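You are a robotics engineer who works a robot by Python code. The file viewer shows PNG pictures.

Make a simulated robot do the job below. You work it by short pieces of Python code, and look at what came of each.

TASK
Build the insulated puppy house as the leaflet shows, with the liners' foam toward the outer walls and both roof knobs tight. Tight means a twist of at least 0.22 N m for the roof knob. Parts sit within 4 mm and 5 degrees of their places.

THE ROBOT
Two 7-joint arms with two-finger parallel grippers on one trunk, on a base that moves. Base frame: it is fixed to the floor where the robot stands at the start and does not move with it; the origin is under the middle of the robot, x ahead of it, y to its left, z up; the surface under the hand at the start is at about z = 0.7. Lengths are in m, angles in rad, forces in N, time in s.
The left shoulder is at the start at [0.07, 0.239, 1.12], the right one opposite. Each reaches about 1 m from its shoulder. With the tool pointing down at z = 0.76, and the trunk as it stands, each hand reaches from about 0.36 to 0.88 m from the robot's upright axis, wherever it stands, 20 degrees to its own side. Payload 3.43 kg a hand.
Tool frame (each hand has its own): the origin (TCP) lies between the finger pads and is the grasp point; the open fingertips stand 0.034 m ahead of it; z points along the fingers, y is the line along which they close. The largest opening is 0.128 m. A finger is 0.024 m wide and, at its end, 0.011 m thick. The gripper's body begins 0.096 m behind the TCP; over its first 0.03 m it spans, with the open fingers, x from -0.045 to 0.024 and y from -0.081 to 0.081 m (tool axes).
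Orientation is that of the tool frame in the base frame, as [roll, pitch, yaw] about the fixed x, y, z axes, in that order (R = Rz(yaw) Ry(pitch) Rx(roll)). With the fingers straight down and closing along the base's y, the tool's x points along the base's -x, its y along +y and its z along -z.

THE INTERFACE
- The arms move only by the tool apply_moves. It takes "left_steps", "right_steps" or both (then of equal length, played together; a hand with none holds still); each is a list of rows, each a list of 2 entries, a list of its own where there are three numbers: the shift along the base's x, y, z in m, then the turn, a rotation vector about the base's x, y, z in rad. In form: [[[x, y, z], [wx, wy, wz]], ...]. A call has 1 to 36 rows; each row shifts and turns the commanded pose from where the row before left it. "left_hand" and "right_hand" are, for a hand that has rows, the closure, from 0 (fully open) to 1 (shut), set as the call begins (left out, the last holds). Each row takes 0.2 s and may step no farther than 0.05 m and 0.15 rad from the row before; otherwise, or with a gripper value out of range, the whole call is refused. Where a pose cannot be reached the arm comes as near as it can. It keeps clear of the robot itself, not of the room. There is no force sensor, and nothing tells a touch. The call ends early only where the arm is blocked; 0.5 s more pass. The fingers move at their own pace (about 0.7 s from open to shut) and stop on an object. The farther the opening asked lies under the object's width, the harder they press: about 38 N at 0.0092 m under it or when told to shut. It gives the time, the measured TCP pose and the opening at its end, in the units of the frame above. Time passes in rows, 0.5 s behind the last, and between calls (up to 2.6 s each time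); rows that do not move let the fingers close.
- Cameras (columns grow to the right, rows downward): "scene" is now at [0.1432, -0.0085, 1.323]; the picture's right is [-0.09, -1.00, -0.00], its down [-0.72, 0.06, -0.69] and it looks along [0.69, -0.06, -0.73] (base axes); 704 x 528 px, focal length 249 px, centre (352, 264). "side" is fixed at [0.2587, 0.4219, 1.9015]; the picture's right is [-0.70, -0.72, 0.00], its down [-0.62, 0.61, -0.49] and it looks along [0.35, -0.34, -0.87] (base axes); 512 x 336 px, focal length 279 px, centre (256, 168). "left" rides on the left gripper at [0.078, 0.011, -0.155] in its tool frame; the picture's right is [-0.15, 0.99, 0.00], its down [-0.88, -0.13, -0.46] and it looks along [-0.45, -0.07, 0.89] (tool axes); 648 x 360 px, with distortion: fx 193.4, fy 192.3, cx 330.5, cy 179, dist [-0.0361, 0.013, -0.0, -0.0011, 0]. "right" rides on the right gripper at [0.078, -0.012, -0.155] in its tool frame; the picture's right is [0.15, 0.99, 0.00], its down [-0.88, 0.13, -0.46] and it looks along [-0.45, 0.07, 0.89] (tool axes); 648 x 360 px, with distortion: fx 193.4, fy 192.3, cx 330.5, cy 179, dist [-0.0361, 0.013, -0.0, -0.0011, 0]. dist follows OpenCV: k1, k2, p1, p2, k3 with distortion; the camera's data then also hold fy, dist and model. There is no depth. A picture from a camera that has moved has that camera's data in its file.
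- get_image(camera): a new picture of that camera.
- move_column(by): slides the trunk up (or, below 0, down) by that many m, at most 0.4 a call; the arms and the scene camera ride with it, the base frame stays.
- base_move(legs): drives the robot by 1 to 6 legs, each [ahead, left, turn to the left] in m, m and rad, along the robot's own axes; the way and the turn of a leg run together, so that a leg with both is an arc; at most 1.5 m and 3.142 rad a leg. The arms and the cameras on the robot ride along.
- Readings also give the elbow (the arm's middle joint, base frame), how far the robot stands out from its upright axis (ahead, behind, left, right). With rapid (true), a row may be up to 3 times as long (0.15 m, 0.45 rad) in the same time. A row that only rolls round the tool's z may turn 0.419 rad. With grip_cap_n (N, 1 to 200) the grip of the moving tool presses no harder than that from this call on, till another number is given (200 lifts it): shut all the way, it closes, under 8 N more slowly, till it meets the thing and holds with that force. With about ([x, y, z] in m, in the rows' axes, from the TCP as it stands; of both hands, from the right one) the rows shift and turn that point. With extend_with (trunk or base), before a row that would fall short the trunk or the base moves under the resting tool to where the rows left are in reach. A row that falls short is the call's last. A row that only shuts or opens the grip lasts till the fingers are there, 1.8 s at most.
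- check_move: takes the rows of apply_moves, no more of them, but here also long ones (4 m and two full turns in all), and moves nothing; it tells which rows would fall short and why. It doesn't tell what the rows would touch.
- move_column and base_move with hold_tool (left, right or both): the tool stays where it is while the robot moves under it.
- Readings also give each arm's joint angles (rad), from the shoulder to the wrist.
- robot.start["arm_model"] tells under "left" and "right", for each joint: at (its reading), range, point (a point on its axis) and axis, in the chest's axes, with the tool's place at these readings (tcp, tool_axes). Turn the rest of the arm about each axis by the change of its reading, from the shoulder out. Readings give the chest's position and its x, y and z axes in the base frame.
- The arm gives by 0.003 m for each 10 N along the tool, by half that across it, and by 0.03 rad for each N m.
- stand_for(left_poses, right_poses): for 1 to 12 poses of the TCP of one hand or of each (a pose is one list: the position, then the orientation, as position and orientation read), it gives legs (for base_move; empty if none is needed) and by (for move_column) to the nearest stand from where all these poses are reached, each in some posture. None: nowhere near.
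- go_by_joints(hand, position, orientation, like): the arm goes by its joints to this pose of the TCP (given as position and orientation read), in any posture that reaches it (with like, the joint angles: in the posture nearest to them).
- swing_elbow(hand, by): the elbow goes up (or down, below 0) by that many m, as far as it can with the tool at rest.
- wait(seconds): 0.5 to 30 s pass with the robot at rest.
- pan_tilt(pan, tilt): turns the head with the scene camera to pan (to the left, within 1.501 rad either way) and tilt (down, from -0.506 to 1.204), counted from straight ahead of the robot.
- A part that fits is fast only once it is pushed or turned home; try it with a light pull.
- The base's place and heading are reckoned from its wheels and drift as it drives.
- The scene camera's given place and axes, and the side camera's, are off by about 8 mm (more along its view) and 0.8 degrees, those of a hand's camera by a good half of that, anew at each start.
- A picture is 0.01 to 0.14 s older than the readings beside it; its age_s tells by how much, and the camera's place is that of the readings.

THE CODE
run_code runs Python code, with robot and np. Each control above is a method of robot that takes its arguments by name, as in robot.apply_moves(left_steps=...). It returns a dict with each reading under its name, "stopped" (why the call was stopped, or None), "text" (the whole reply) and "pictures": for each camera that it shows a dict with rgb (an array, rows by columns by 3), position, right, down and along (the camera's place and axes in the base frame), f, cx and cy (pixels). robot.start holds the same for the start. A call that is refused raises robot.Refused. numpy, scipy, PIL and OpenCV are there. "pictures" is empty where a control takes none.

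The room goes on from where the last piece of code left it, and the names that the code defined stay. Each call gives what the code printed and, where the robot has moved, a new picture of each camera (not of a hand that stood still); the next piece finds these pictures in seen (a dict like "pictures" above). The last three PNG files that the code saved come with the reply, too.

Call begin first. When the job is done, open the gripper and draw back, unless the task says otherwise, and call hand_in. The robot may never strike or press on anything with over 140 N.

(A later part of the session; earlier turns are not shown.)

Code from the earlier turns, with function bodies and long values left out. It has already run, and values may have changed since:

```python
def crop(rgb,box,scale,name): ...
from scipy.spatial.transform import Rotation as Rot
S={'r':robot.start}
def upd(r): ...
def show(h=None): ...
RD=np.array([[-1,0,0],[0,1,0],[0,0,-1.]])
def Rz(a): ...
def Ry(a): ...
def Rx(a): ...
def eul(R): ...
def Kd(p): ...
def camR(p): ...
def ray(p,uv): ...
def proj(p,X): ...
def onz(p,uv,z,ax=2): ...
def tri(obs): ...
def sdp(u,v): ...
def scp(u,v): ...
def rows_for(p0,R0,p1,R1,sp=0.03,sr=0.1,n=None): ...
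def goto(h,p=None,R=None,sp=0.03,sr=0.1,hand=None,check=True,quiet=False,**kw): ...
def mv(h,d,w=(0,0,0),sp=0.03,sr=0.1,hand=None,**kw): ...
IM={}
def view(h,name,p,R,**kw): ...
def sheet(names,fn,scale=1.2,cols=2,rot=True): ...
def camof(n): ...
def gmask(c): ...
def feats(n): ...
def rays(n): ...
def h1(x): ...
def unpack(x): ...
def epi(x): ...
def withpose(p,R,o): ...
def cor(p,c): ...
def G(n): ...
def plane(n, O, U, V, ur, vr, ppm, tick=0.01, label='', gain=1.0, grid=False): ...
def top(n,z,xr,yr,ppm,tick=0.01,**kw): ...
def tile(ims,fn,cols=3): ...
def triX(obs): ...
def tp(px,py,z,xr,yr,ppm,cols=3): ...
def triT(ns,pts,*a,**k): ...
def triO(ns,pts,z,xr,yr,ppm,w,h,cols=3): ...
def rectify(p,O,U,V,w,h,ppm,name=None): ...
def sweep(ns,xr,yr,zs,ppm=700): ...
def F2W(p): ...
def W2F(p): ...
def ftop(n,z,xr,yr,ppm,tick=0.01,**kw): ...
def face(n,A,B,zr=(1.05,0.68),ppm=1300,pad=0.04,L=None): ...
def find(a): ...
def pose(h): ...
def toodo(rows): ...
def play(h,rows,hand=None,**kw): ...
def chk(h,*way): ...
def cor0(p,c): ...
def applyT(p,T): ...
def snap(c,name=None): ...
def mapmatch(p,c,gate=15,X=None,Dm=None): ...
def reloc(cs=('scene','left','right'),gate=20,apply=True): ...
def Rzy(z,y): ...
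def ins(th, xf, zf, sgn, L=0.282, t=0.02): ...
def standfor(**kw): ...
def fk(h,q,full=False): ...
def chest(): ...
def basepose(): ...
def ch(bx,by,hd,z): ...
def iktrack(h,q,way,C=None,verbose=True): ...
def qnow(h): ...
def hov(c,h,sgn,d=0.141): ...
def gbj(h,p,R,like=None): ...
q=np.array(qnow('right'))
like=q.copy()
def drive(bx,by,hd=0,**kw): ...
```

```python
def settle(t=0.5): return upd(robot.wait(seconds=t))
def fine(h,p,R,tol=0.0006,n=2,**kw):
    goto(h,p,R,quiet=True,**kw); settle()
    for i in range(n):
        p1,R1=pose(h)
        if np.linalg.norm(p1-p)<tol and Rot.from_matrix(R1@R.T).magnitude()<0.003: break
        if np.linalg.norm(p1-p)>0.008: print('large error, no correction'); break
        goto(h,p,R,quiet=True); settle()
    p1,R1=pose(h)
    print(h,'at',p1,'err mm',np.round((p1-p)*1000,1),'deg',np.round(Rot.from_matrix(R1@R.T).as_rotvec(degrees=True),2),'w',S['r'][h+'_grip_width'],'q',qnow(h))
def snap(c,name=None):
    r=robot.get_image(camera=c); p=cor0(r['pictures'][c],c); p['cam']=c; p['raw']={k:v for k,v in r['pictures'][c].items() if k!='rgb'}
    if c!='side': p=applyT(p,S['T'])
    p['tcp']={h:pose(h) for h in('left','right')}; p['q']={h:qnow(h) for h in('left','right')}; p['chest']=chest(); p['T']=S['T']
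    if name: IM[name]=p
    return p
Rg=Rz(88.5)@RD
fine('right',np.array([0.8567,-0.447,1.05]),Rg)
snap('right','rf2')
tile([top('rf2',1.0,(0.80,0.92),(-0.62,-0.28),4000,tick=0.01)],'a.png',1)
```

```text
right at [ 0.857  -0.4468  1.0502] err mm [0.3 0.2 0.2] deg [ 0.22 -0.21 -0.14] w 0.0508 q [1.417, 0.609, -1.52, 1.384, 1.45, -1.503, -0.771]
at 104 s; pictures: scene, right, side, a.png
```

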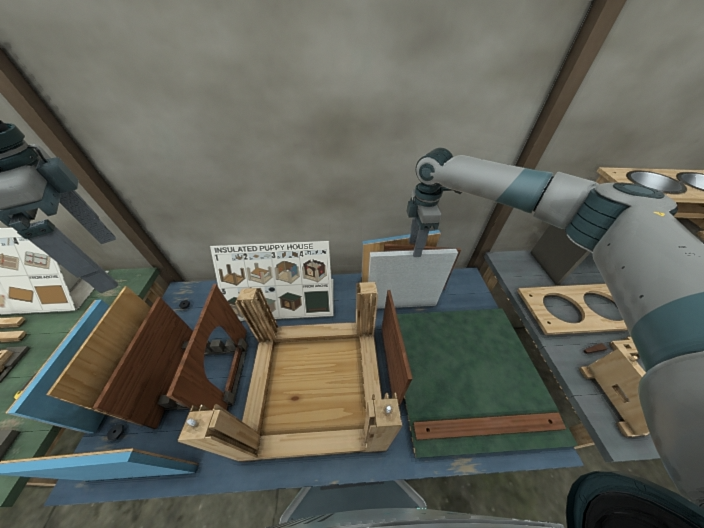

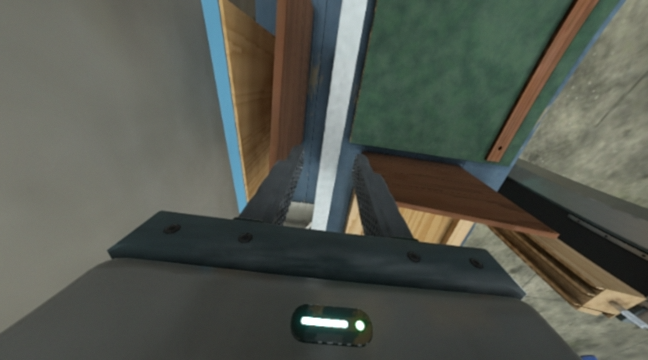

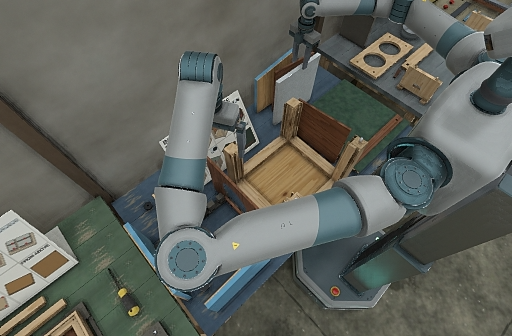

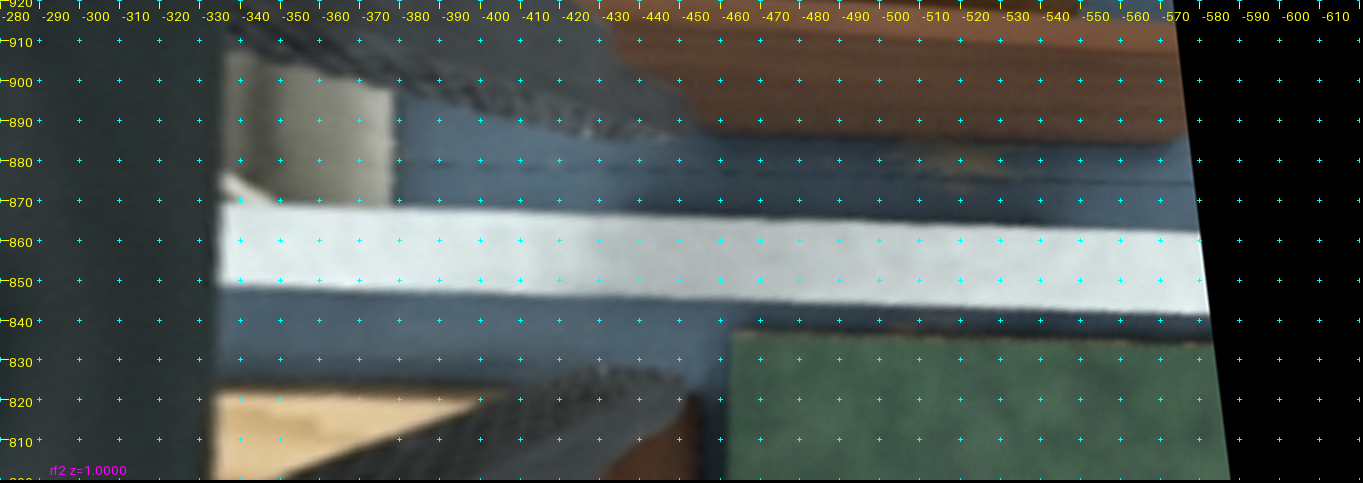

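```python
fine('right',np.array([0.8567,-0.447,0.99]),Rg,sp=0.012,n=1)
Z=[[[0,0,0],[0,0,0]]]
def grip(h,v,cap=None,n=1):
    kw={} if cap is None else dict(grip_cap_n=cap)
    r=play(h,Z*n,hand=v,**kw); print(h,'width',r[h+'_grip_width'],pose(h)[0]); return r
grip('right',0.76)
grip('right',1.0,cap=22,n=3)
mv('right',[0,0,0.04],sp=0.008)
snap('right','rf3');
```

```text
right at [ 0.8561 -0.4468  0.9908] err mm [-0.6  0.2  0.8] deg [-0.11  0.04  0.31] w 0.0508 q [1.333, 0.583, -1.534, 1.332, 1.396, -1.433, -0.798]
right width 0.0311 [ 0.8565 -0.4466  0.9908]
right width 0.0192 [ 0.8565 -0.4466  0.991 ]
right at [ 0.8556 -0.4453  1.0307] moved mm [-0.9  1.3 39.7] deg [0. 0. 0.] w 0.0192
at 111 s; pictures: scene, right, side
```

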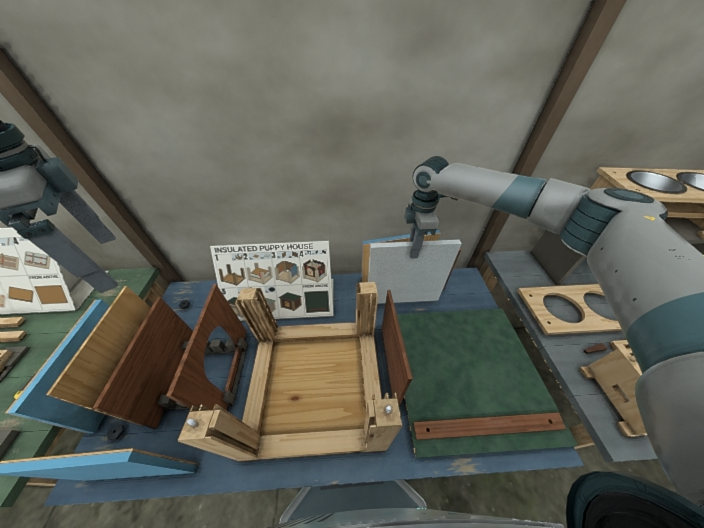

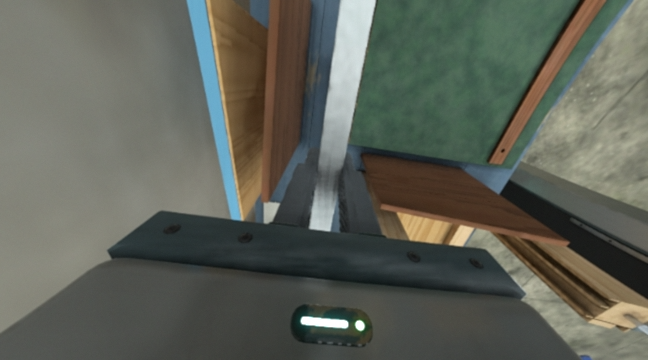

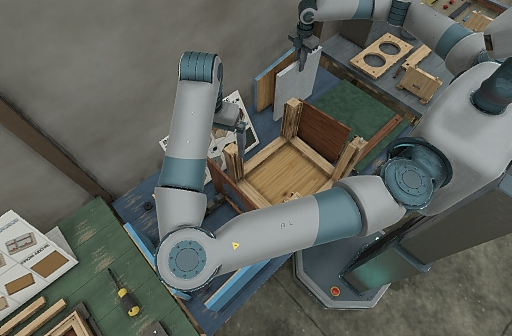

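```python
if chk('right',[0.8567,-0.447,1.32],Rg,[0.80,-0.46,1.40],Rg):
    goto('right',[0.8567,-0.447,1.32],Rg,sp=0.025)
    goto('right',[0.80,-0.46,1.40],Rg,sp=0.025)
    settle(); show()
    C_=ch(-0.12,-0.1,0,chest()[0][2]); c=[0.58,-0.10,1.25]
    iktrack('right',qnow('right'),[([0.53,-0.36,1.40],Rg),([0.50,-0.30,1.36],Ry(-50)@Rz(90)@RD),hov(c,'right',-1,0.14)],C_)
    iktrack('left',qnow('left'),[([0.40,0.25,1.3],Ry(-45)@Rz(-90)@RD),hov(c,'left',1,0.22),hov(c,'left',1),ins(45,0.09,1.08,1),ins(45,0.09,0.75,1),ins(25,0.133,0.722,1),ins(10,0.138,0.721,1)],C_)
```

```text
right 4 rows: every row is in reach
right at [ 0.8567 -0.4443  1.3204] err mm [0.  2.7 0.4] deg [-0.11  0.09  0.03] w 0.0005 q [1.831, 0.553, -1.51, 1.269, 1.724, -1.824, -0.806]
right at [ 0.8005 -0.461   1.3989] err mm [ 0.5 -1.  -1.1] deg [-0.18 -0.26  0.03] w 0.0005 q [2.07, 0.63, -1.679, 1.395, 1.93, -1.819, -0.759]
left [0.6384, 0.1901, 1.2822] [3.138, 0.002, 2.087] w 0.128 q [1.696, 1.197, -1.281, 2.058, 1.805, -1.899, -0.145] elb [0.412, 0.4207, 1.4034]
right [0.8043, -0.466, 1.399] [-3.137, -0.003, -1.598] w 0.0005 q [2.07, 0.63, -1.679, 1.393, 1.93, -1.82, -0.761] elb [0.5499, -0.6715, 1.5429]
t 115.6 base [0.1532, -0.2047, -0.003] chest [0.1615, -0.2058, 1.3696]
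right [ 0.53 -0.36  1.4 ] err 0.000 q [ 2.06  0.62 -1.68  1.37  1.93 -1.82 -0.78] elbow [ 0.28 -0.56  1.54] wrist [ 0.53 -0.36  1.64]
right [ 0.5  -0.3   1.36] err 0.000 q [ 2.06  0.81 -1.73  2.25  1.09 -1.41 -0.07] elbow [ 0.23 -0.63  1.52] wrist [ 0.32 -0.3   1.51]
right [ 0.481 -0.199  1.25 ] err 0.000 q [ 1.28  1.   -1.61  2.29 -0.48 -0.54  0.2 ] elbow [ 0.2  -0.68  1.29] wrist [ 0.31 -0.37  1.25]
left [0.4  0.25 1.3 ] err 0.000 q [ 1.61  1.31 -1.25  2.49  1.15 -1.48 -0.4 ] elbow [0.09 0.55 1.39] wrist [0.23 0.25 1.47]
left [0.424 0.056 1.25 ] err 0.032 q [ 0.75  1.16 -1.04  2.43 -0.19 -0.39 -0.19] elbow [0.1  0.52 1.24] wrist [0.26 0.22 1.25]
left [ 0.48 -0.    1.25] err 0.000 q [ 0.92  0.96 -1.16  2.3  -0.09 -0.47 -0.29] elbow [0.17 0.47 1.22] wrist [0.31 0.17 1.25]
left [ 0.48  -0.105  1.286] err 0.000 q [ 1.46  0.24 -1.21  2.1   0.81 -2.   -0.07] elbow [0.37 0.21 1.34] wrist [ 0.31 -0.1   1.45]
left [ 0.48  -0.105  0.956] err 0.000 q [ 1.02  0.3  -1.64  1.91  0.22 -1.58  0.05] elbow [0.31 0.24 1.15] wrist [ 0.31 -0.1   1.12]
left [ 0.464 -0.105  0.85 ] err 0.000 q [ 0.82  0.25 -1.85  1.66 -0.38 -1.49  0.31] elbow [0.25 0.22 1.08] wrist [ 0.25 -0.1   0.95]
left [ 0.445 -0.104  0.78 ] err 0.000 q [ 0.66  0.14 -1.96  1.29 -0.74 -1.49  0.57] elbow [0.2  0.17 1.02] wrist [ 0.21 -0.1   0.82]
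at 116 s; pictures: scene, right, side
```

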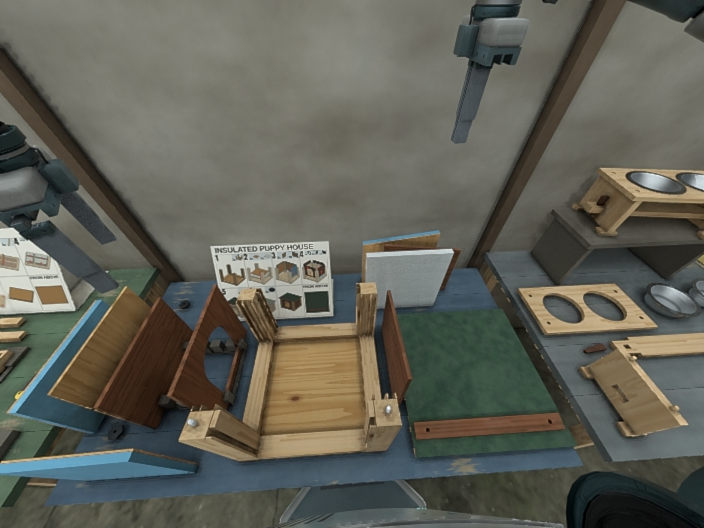

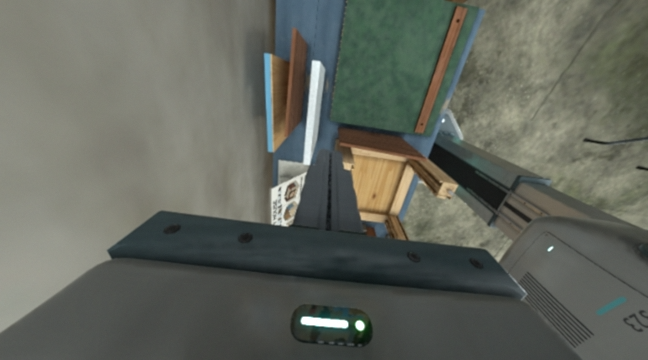

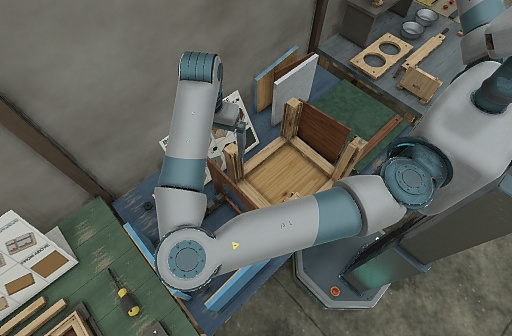

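```python
snap('right','rf4');snap('scene','scf4')
tile([top('rf3',1.04,(0.80,0.92),(-0.62,-0.28),4000,tick=0.01),top('rf4',1.0,(0.80,1.02),(-0.68,-0.26),3300,tick=0.02)],'a.png',1)
crop(IM['rf3']['rgb'],(240,0,440,260),4,'b.png')
crop(IM['scf4']['rgb'],(340,210,500,330),7,'c.png')
print(S['r']['text'])
```

```text
time: 115.6
left_position: [0.6384, 0.1901, 1.2822]
left_orientation: [3.138, 0.002, 2.087]
left_grip_width: 0.128
left_joint angles: [1.696, 1.197, -1.281, 2.058, 1.805, -1.899, -0.145]
left_elbow: [0.412, 0.4207, 1.4034]
right_position: [0.8043, -0.466, 1.399]
right_orientation: [-3.137, -0.003, -1.598]
right_grip_width: 0.0005
right_joint angles: [2.07, 0.63, -1.679, 1.393, 1.93, -1.82, -0.761]
right_elbow: [0.5499, -0.6715, 1.5429]
trunk travel left (down, up): [-0.85, 0.09]
robot x, y, heading: [0.1532, -0.2047, -0.003]
stands out: [0.714, 0.299, 0.704, 0.545]
chest position: [0.1615, -0.2058, 1.3696]
chest axes: [[1.0, -0.0042, -0.0042], [0.0042, 1.0, 0.0009], [0.0042, -0.0009, 1.0]]
head pan, tilt: [-0.089, 0.808]
at 116 s; pictures: a.png, b.png, c.png
```

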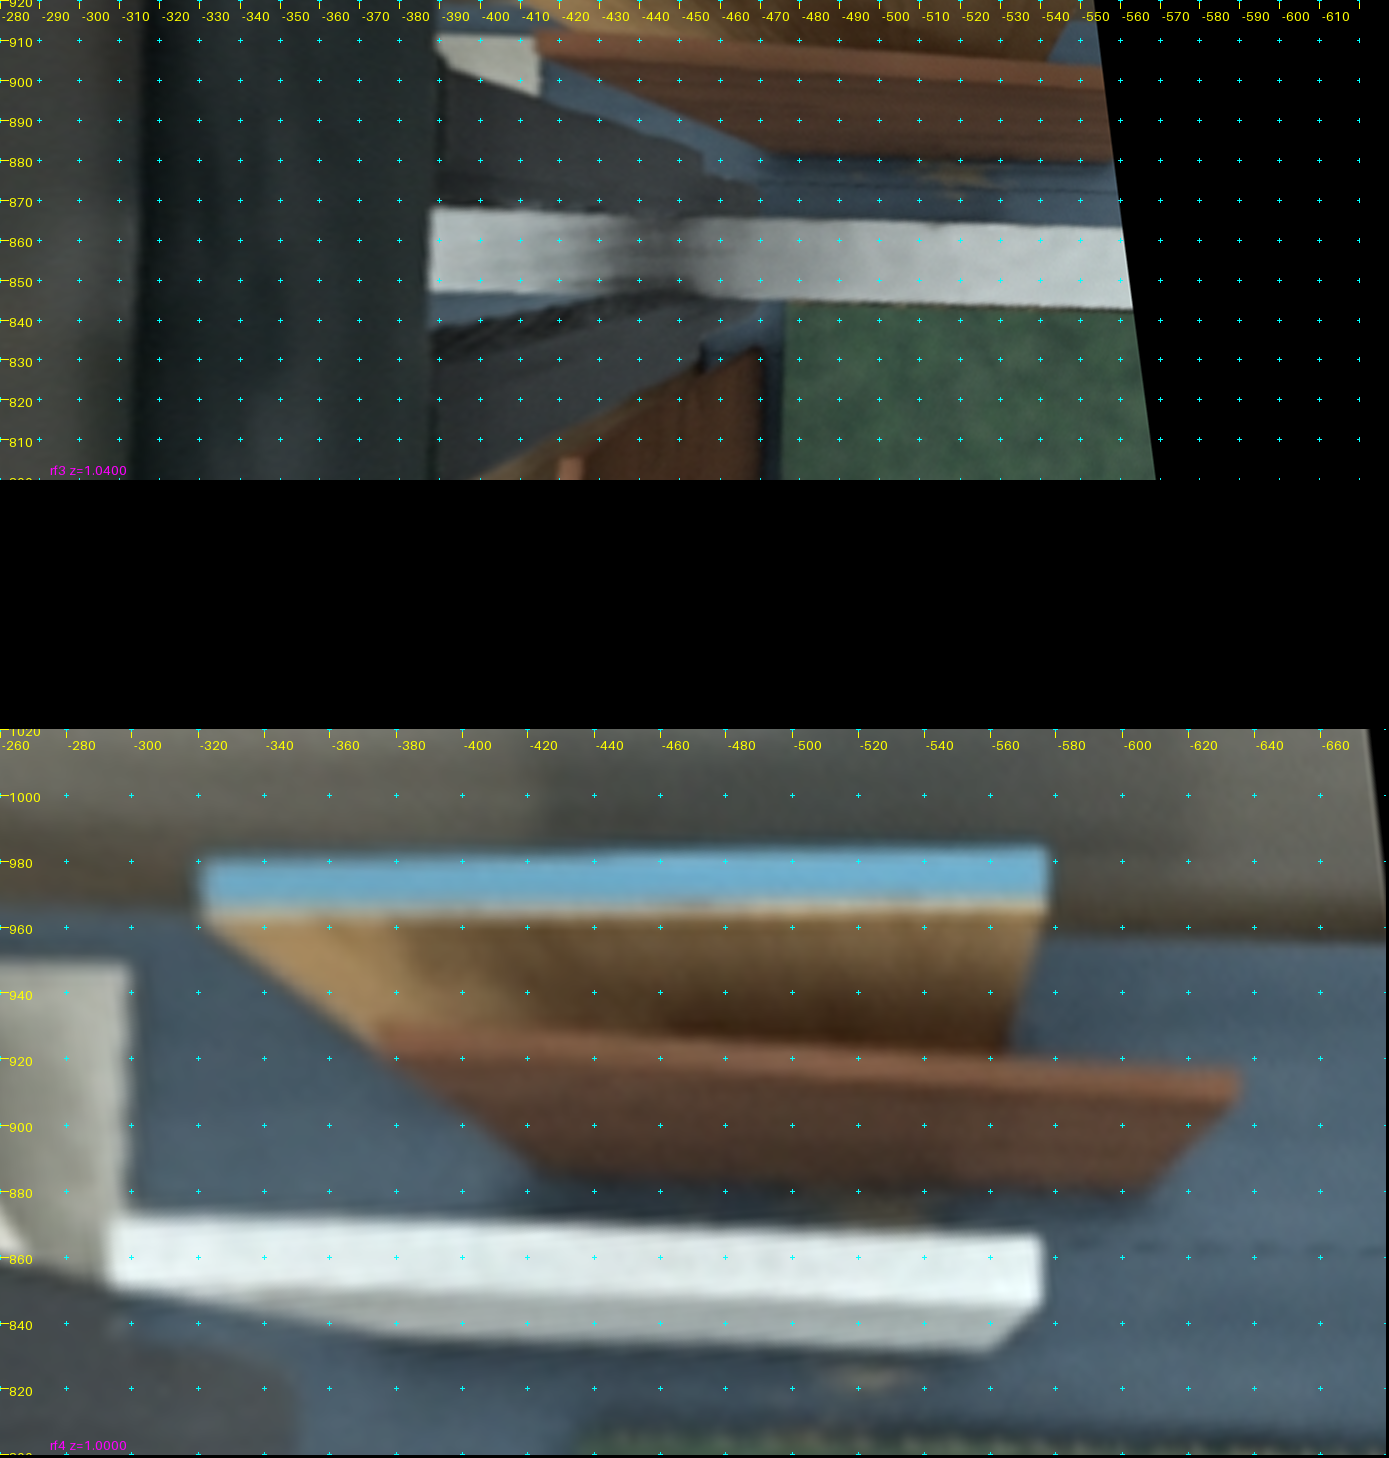

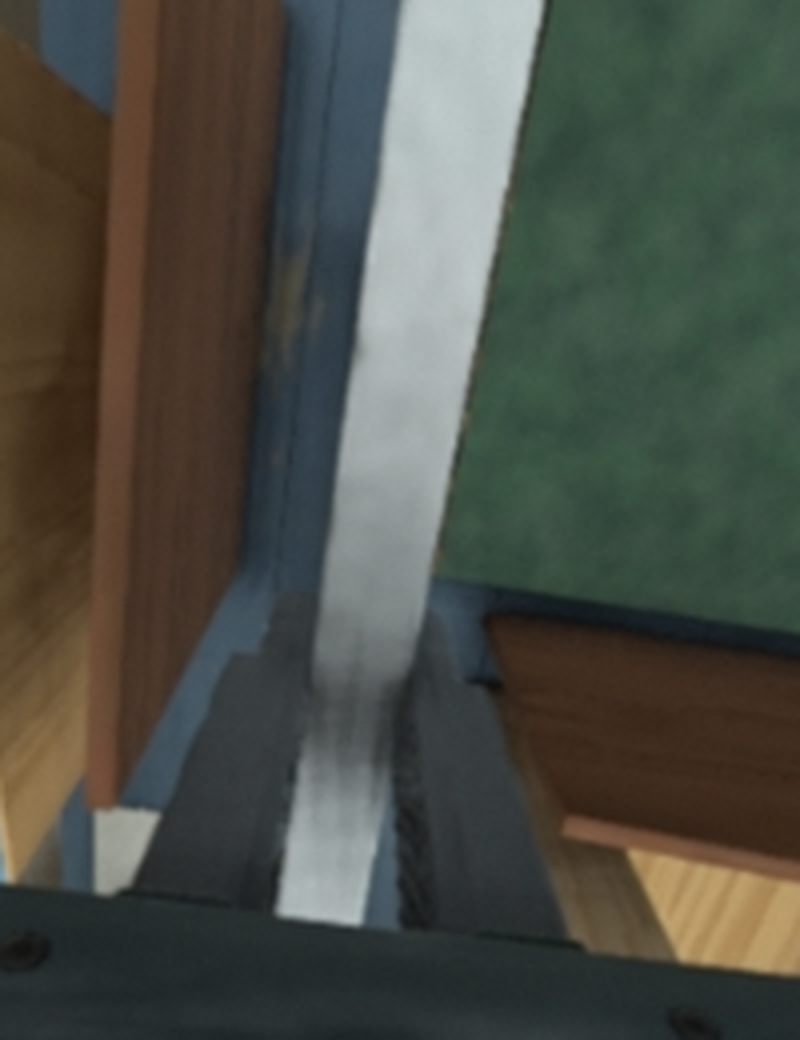

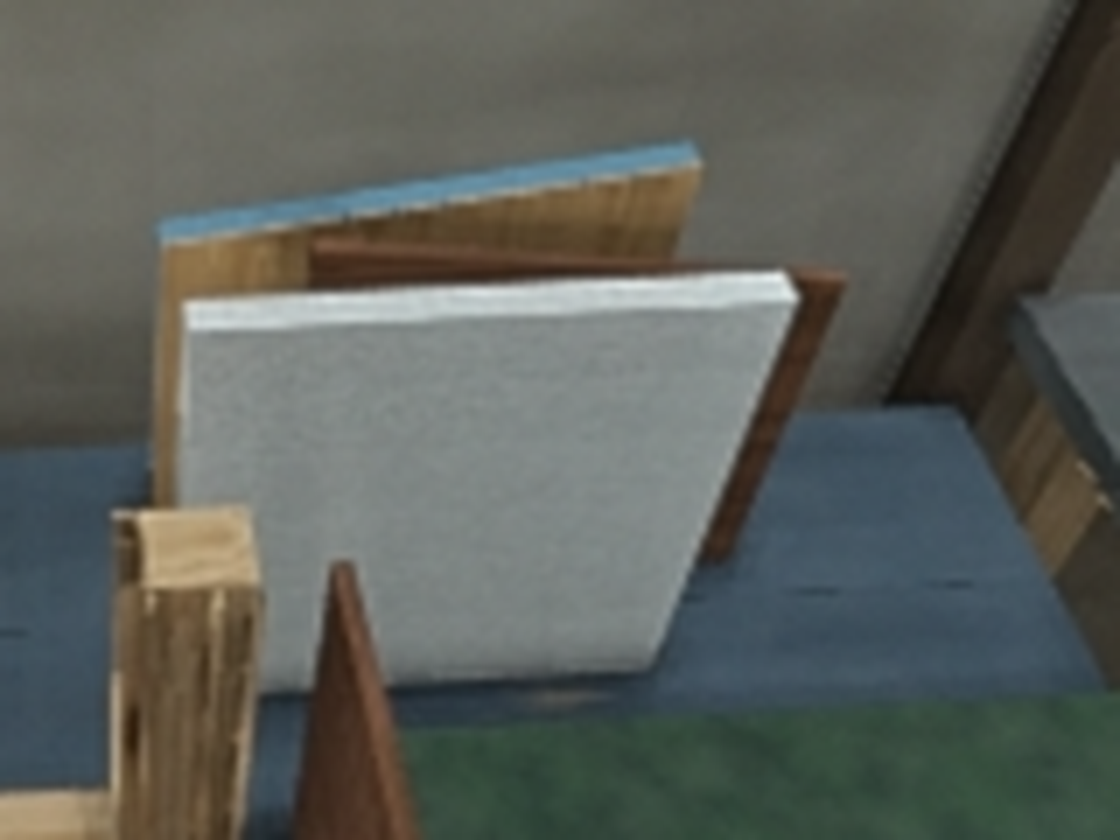

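```python
goto('right',[0.858,-0.436,1.25],Rg,sp=0.04,hand=0.6)
fine('right',np.array([0.858,-0.436,1.12]),Rg,n=1)
snap('right','rf5')
tile([top('rf5',1.0,(0.80,0.92),(-0.62,-0.28),4500,tick=0.01)],'a.png',1)
```

```text
right at [ 0.8583 -0.435   1.2472] err mm [ 0.3  1.  -2.8] deg [-0.05  0.09 -0.03] w 0.0512 q [1.85, 0.567, -1.742, 1.351, 1.801, -1.604, -0.778]
right at [ 0.8587 -0.4357  1.1203] err mm [0.7 0.3 0.3] deg [-0.06 -0.03 -0.03] w 0.0512 q [1.682, 0.583, -1.799, 1.4, 1.689, -1.421, -0.75]
at 120 s; pictures: scene, right, side, a.png
```

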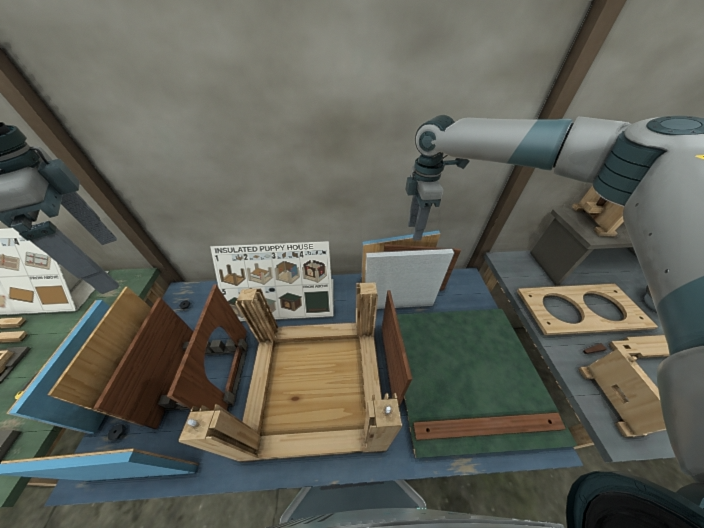

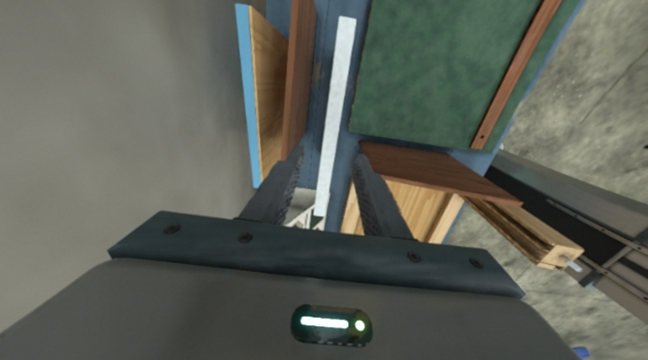

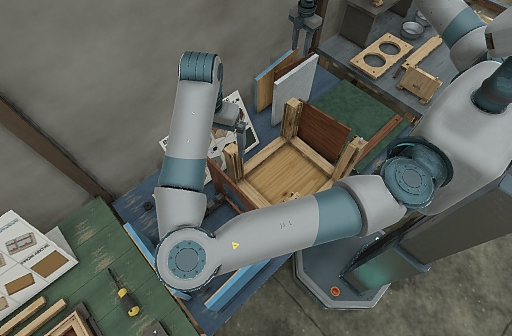

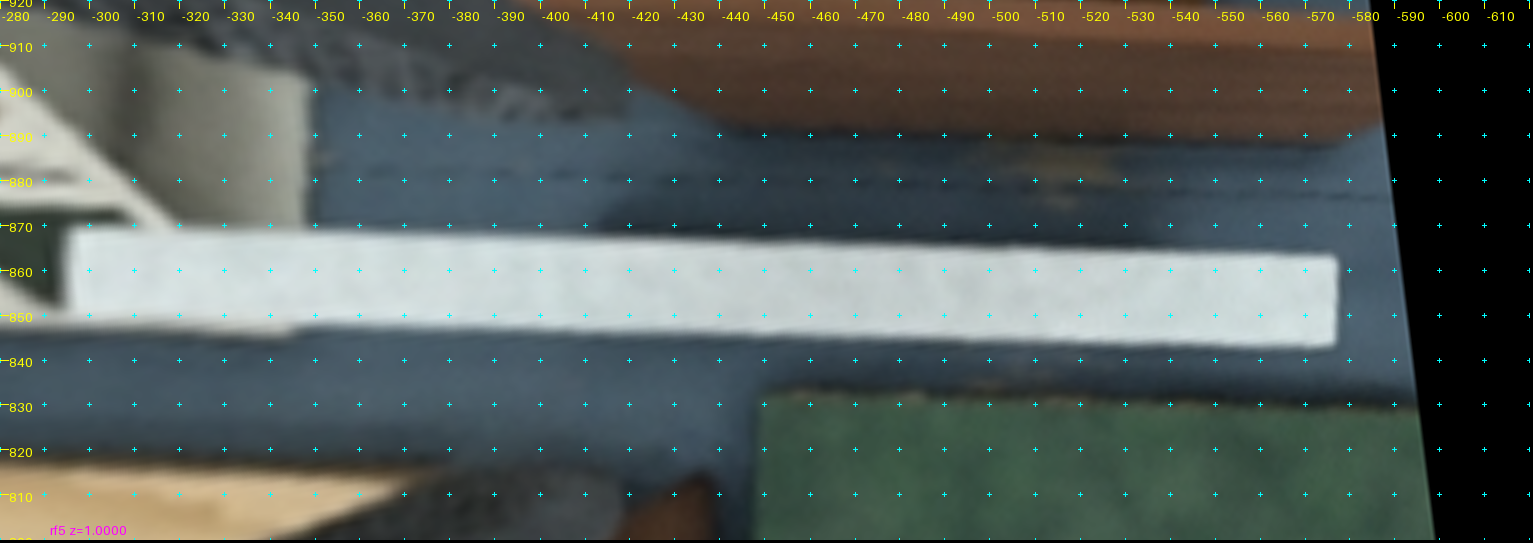

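```python
fine('right',np.array([0.8576,-0.436,1.05]),Rg,n=0)
fine('right',np.array([0.8576,-0.436,0.975]),Rg,sp=0.012,n=1)
grip('right',0.76)
grip('right',1.0,cap=200,n=4)
snap('right','t0');snap('scene','s0')
mv('right',[0,0,0.01],sp=0.005)
snap('right','t1');snap('scene','s1')
for i in range(3): print(settle(2)['right_grip_width'])
snap('right','t2');snap('scene','s2')
tile([plane(n,[0.846,0,0],[0,1,0],[0,0,1],(-0.26,-0.62),(1.06,0.66),1400,0.04) for n in('s0','s1','s2')],'a.png',3)
def toolplane(n,h,z,xr=(0.15,-0.1),yr=(-0.04,0.04),ppm=4000,**k):
    t,R=G(n)['tcp'][h]; return plane(n,t+R@[0,0,z],R[:,1],R[:,0],yr,xr,ppm,0.01,**k)
tile([toolplane(n,'right',-0.025) for n in('t0','t1','t2')],'b.png',3)
```

```text
right at [ 0.8575 -0.4352  1.0487] err mm [-0.1  0.8 -1.3] deg [ 0.57  0.02 -0.09] w 0.0512 q [1.585, 0.576, -1.829, 1.379, 1.635, -1.318, -0.754]
right at [ 0.8562 -0.4365  0.9736] err mm [-1.4 -0.5 -1.4] deg [-0.35 -0.37  0.09] w 0.0512 q [1.473, 0.541, -1.857, 1.314, 1.562, -1.223, -0.759]
right width 0.0303 [ 0.8561 -0.4368  0.9735]
right width 0.019 [ 0.8557 -0.4374  0.9734]
right at [ 0.8563 -0.4363  0.9837] moved mm [ 0.6  1.1 10.3] deg [0. 0. 0.] w 0.019
0.019
0.019
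0.019
at 135 s; pictures: scene, right, side, a.png, b.png
```

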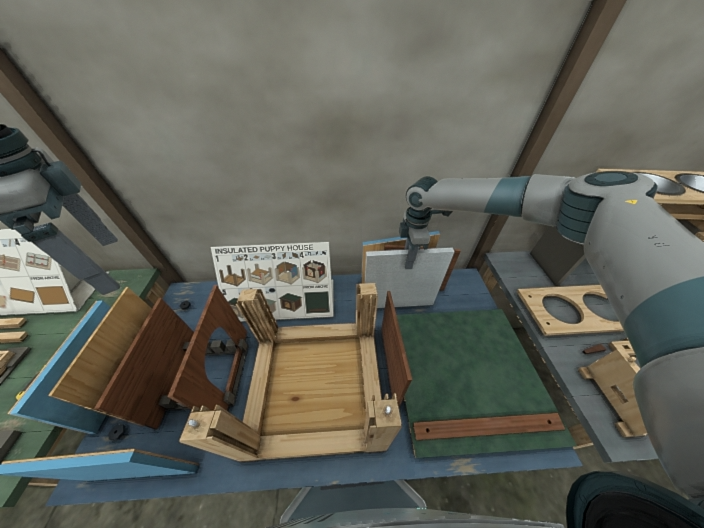

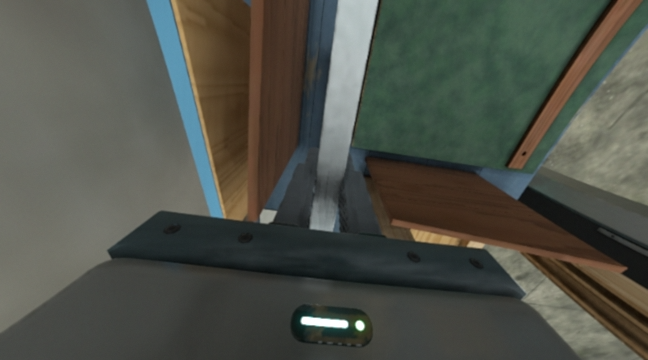

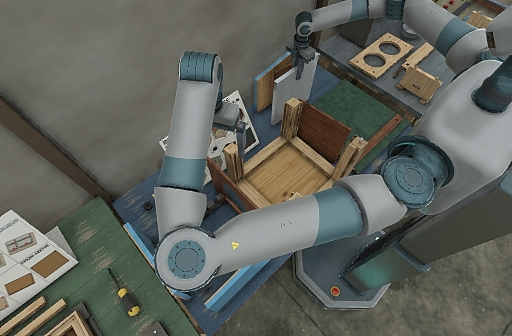

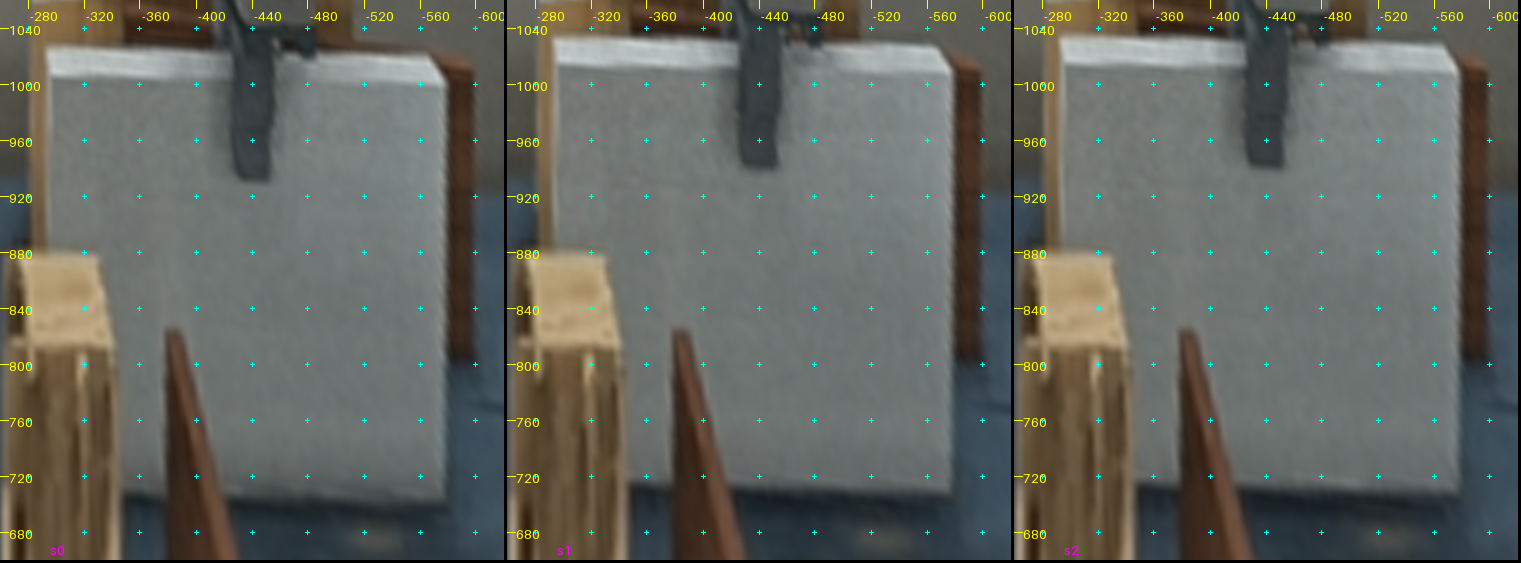

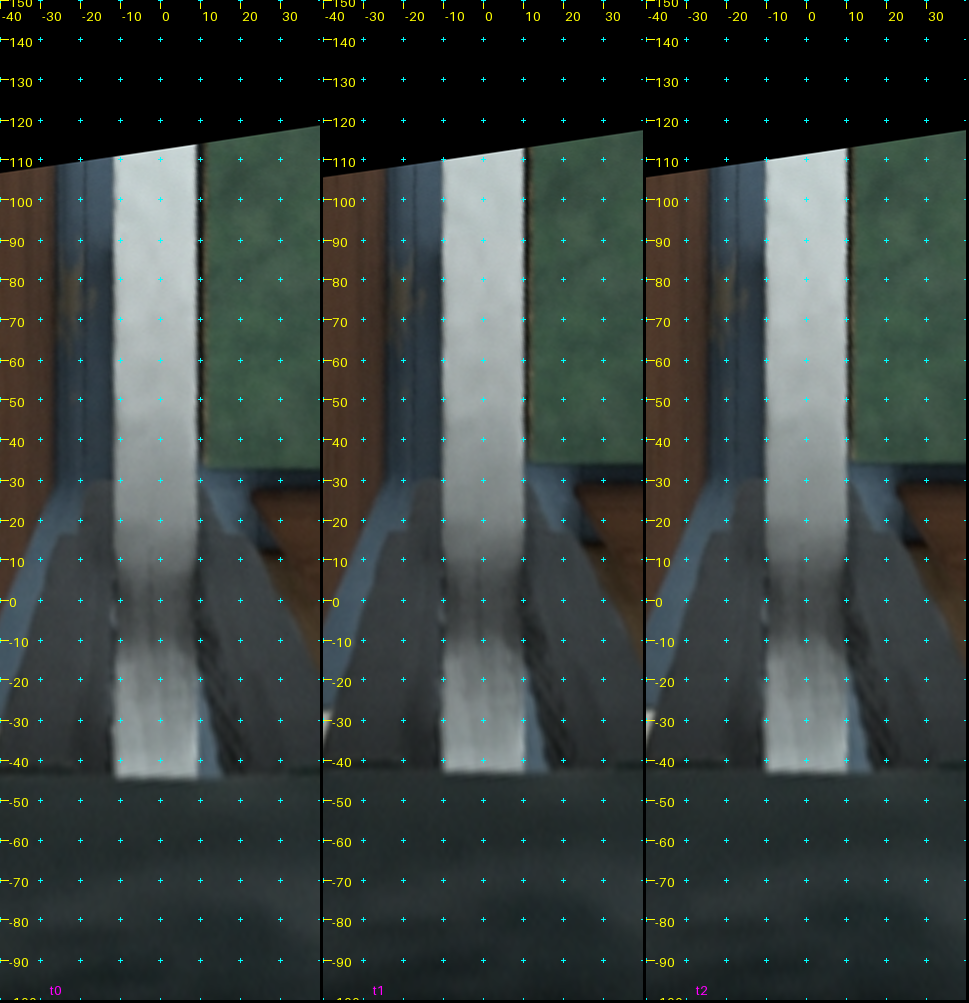

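```python
p0,_=pose('right')
print(settle()['right_grip_width'])
chk('right',p0+[0,0,0.3],Rg)
print(settle()['right_grip_width'])
mv('right',[0,0,0.025],sp=0.025)
snap('scene','s0');snap('right','t0')
ok=S['r']['right_grip_width']>0.015
if ok: mv('right',[0,0,-0.02],sp=0.025); mv('right',[0,0,0.04],sp=0.025)
snap('scene','s1');snap('right','t1')
tile([plane(n,[0.846,0,0],[0,1,0],[0,0,1],(-0.26,-0.62),(1.12,0.66),1400,0.04) for n in('s0','s1')],'a.png',3)
```

```text
0.019
right 4 rows: every row is in reach
0.019
right at [ 0.8576 -0.437   1.0073] moved mm [ 1.4 -0.9 23.3] deg [ 0.    0.11 -0.  ] w 0.019
right at [ 0.8573 -0.4377  0.9889] moved mm [ -0.3  -0.7 -18.4] deg [-0.   -0.11  0.  ] w 0.019
right at [ 0.8573 -0.4381  1.0251] moved mm [ 0.  -0.4 36.2] deg [ 0.    0.11 -0.  ] w 0.019
at 138 s; pictures: scene, right, side, a.png
```

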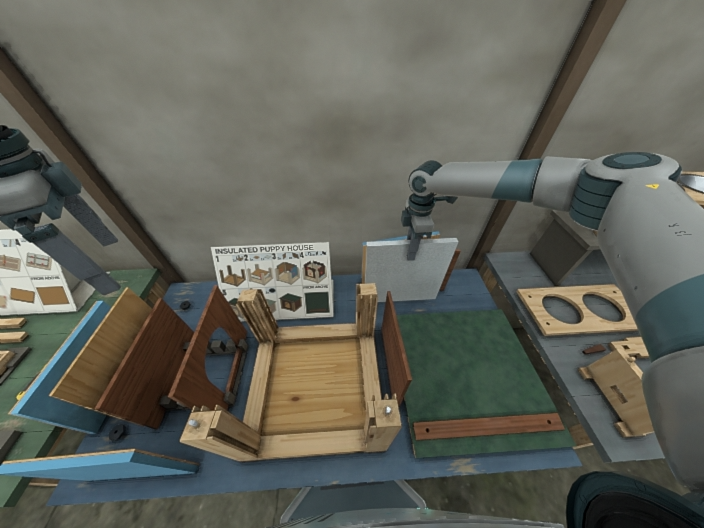

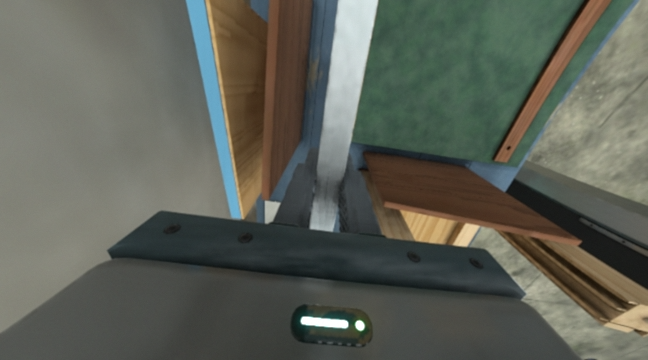

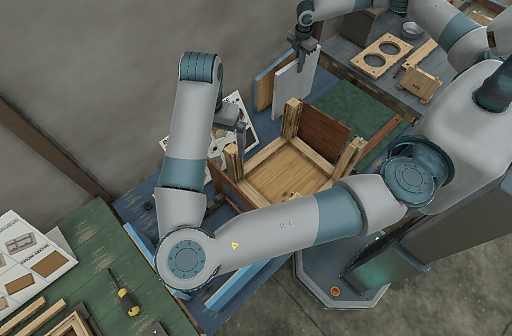

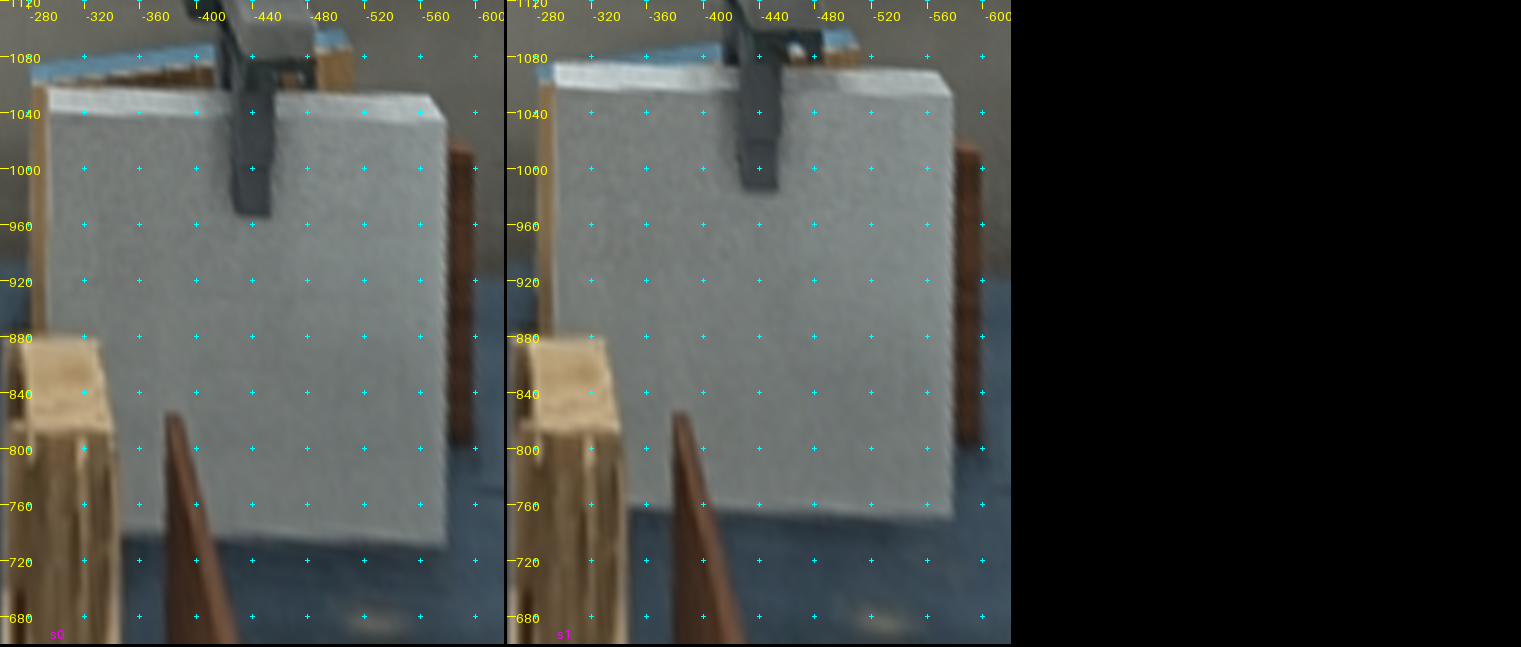

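```python
settle()
for z in (1.08,1.14,1.20,1.26,1.32):
    goto('right',[0.857,-0.437,z],Rg,sp=0.015); settle()
    if S['r']['right_grip_width']<0.015: break
snap('scene','s0');snap('right','t0')
tile([plane(n,[0.846,0,0],[0,1,0],[0,0,1],(-0.26,-0.62),(1.42,0.96),1400,0.04) for n in('s0',)],'a.png',1)
```

```text
right at [ 0.856  -0.4373  1.0836] err mm [-1.  -0.3  3.6] deg [-0.29 -0.08  0.09] w 0.019 q [1.632, 0.581, -1.824, 1.401, 1.653, -1.361, -0.744]
right at [ 0.8571 -0.4356  1.14  ] err mm [0.1 1.4 0. ] deg [ 0.4  -0.1  -0.43] w 0.019 q [1.724, 0.586, -1.812, 1.407, 1.723, -1.429, -0.745]
right at [ 0.8563 -0.4374  1.1988] err mm [-0.7 -0.4 -1.2] deg [-0.06 -0.03  0.03] w 0.019 q [1.792, 0.586, -1.768, 1.391, 1.761, -1.531, -0.766]
right at [ 0.8575 -0.4352  1.2602] err mm [0.5 1.8 0.2] deg [-0.17 -0.03  0.03] w 0.019 q [1.876, 0.562, -1.749, 1.339, 1.82, -1.618, -0.791]
right at [ 0.8575 -0.4373  1.3215] err mm [ 0.5 -0.3  1.5] deg [0.13 0.6  0.14] w 0.019 q [1.937, 0.538, -1.714, 1.262, 1.861, -1.716, -0.827]
at 148 s; pictures: scene, right, side, a.png
```

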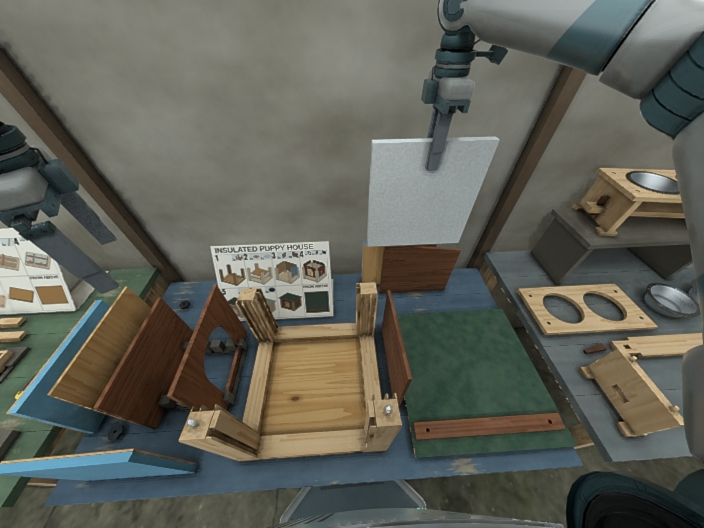

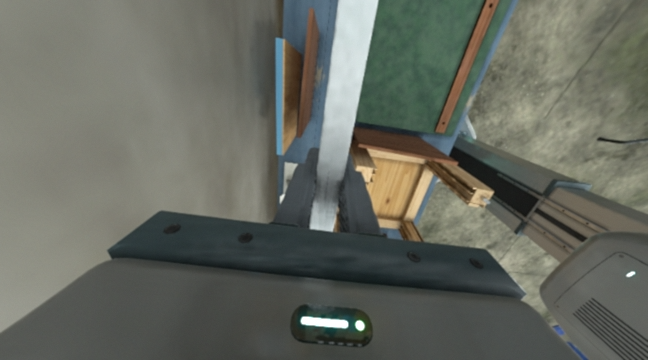

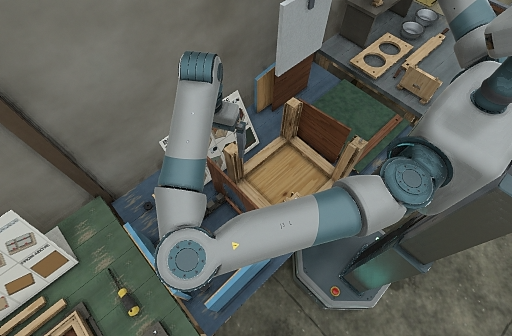

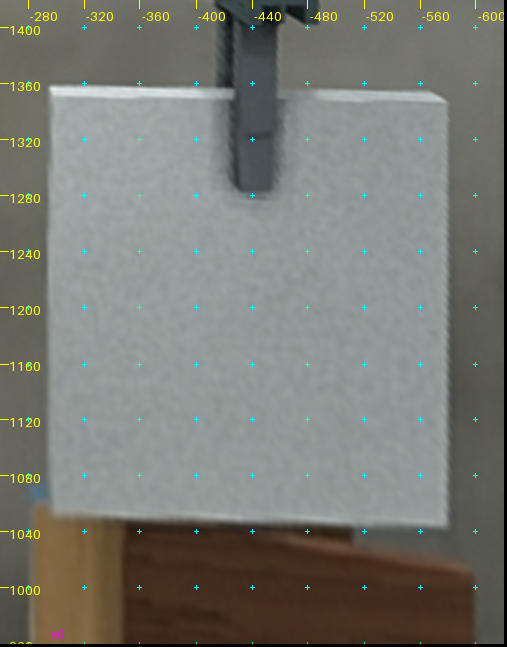

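```python
goto('right',[0.80,-0.44,1.38],Rg,sp=0.015)
goto('right',[0.74,-0.42,1.36],Ry(-50)@Rz(90)@RD,sp=0.015,sr=0.06)
if S['r']['right_grip_width']>0.015:
    drive(-0.12,-0.1)
    reloc(('scene','left'),gate=25); reloc(('scene',),apply=False); reloc(('left',),apply=False); print(basepose()); show()
```

```text
right at [ 0.8001 -0.4399  1.3779] err mm [ 0.1  0.1 -2.1] deg [ 0.17 -0.15  0.03] w 0.019 q [2.046, 0.616, -1.682, 1.436, 1.932, -1.78, -0.712]
right at [ 0.7396 -0.4222  1.3596] err mm [-0.4 -2.2 -0.4] deg [-0.    0.18  0.02] w 0.019 q [2.096, 0.885, -1.71, 2.363, 1.121, -1.447, -0.052]
base [-0.1166 -0.0968 -0.658 ]
reloc n [226, 56] med px 0.13 yaw deg 0.187 shift mm [4.   0.15]
reloc n [211] med px 0.11 yaw deg 0.012 shift mm [ 0.28 -0.06]
reloc n [49] med px 0.25 yaw deg -0.023 shift mm [-0.48  0.1 ]
[-0.1126 -0.0989 -0.4714]
left [0.3709, 0.291, 1.2811] [3.138, 0.001, 2.08] w 0.128 q [1.691, 1.194, -1.274, 2.053, 1.803, -1.904, -0.145] elb [0.1518, 0.5218, 1.3971]
right [0.4709, -0.3261, 1.3598] [-2.268, 0.0, -1.585] w 0.019 q [2.094, 0.881, -1.71, 2.361, 1.117, -1.45, -0.045] elb [0.2117, -0.6538, 1.513]
t 156.9 base [-0.1122, -0.1005, -0.013] chest [-0.1068, -0.0994, 1.368]
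at 157 s; pictures: scene, right, left, side
```

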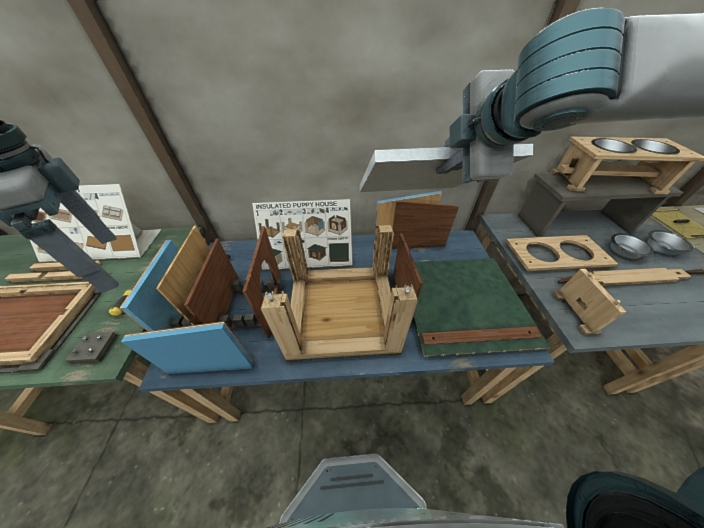

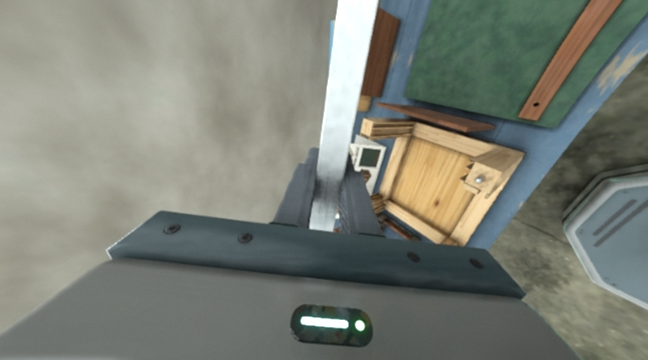

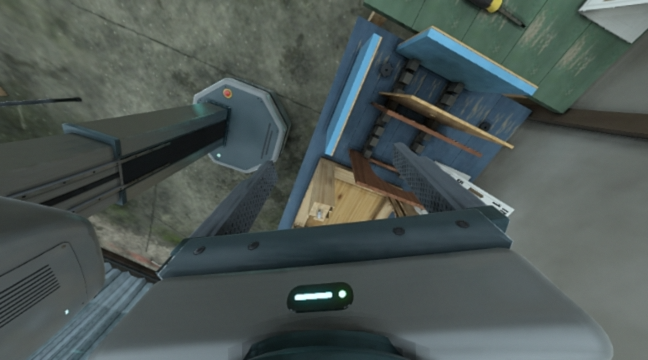

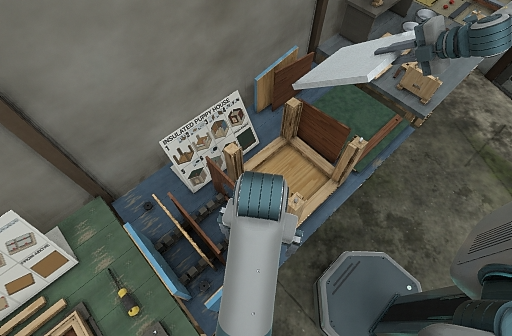

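```python
HC=np.array([0.62,-0.10,1.22])
pr,Rr=hov(HC,'right',-1,0.124)
pl0,Rl=hov(HC,'left',1,0.215)
a=chk('right',pr,Rr); b=chk('left',[0.46,0.25,1.28],Ry(-45)@Rz(-90)@RD,pl0+[0,0.05,0],Rl,pl0,Rl,*hov(HC,'left',1,0.135))
if a and b:
    fine('right',pr,Rr,sp=0.015,sr=0.06,n=1)
    goto('left',[0.46,0.25,1.28],Ry(-45)@Rz(-90)@RD,hand=0.55)
    goto('left',pl0+[0,0.05,0],Rl,sp=0.025)
    fine('left',pl0,Rl,n=1)
    snap('scene','s0');snap('left','t0');snap('side','d0')
    def hplane(n,dz=0.01,ppm=1800): return plane(n,HC+[0,0,dz],Rl[:,0],Rl[:,2],(0.22,-0.22),(0.2,-0.28),ppm,0.02)
    tile([hplane('s0'),hplane('d0')],'a.png',2)
```

```text
right 4 rows: every row is in reach
left 10 rows: every row is in reach
right at [ 0.5322 -0.1886  1.22  ] err mm [-0.1 -0.9  0. ] deg [ 0.28 -0.19  0.18] w 0.019 q [1.194, 0.916, -1.539, 2.135, -0.572, -0.45, 0.253]
left at [0.4615 0.2523 1.2801] err mm [1.5 2.3 0.1] deg [-0.29  0.05  0.11] w 0.0578 q [1.534, 1.257, -1.25, 2.368, 1.063, -1.426, -0.45]
left at [0.4674 0.1022 1.2198] err mm [-0.5  0.2 -0.2] deg [ 0.13 -0.44  0.08] w 0.0578 q [0.644, 1.21, -0.946, 2.278, -0.464, -0.195, 0.068]
left at [0.4669 0.053  1.2218] err mm [-1.1  1.   1.8] deg [-0.11 -0.11  0.08] w 0.0578 q [0.803, 1.117, -1.124, 2.318, -0.365, -0.344, -0.049]
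at 172 s; pictures: scene, right, left, side, a.png
```

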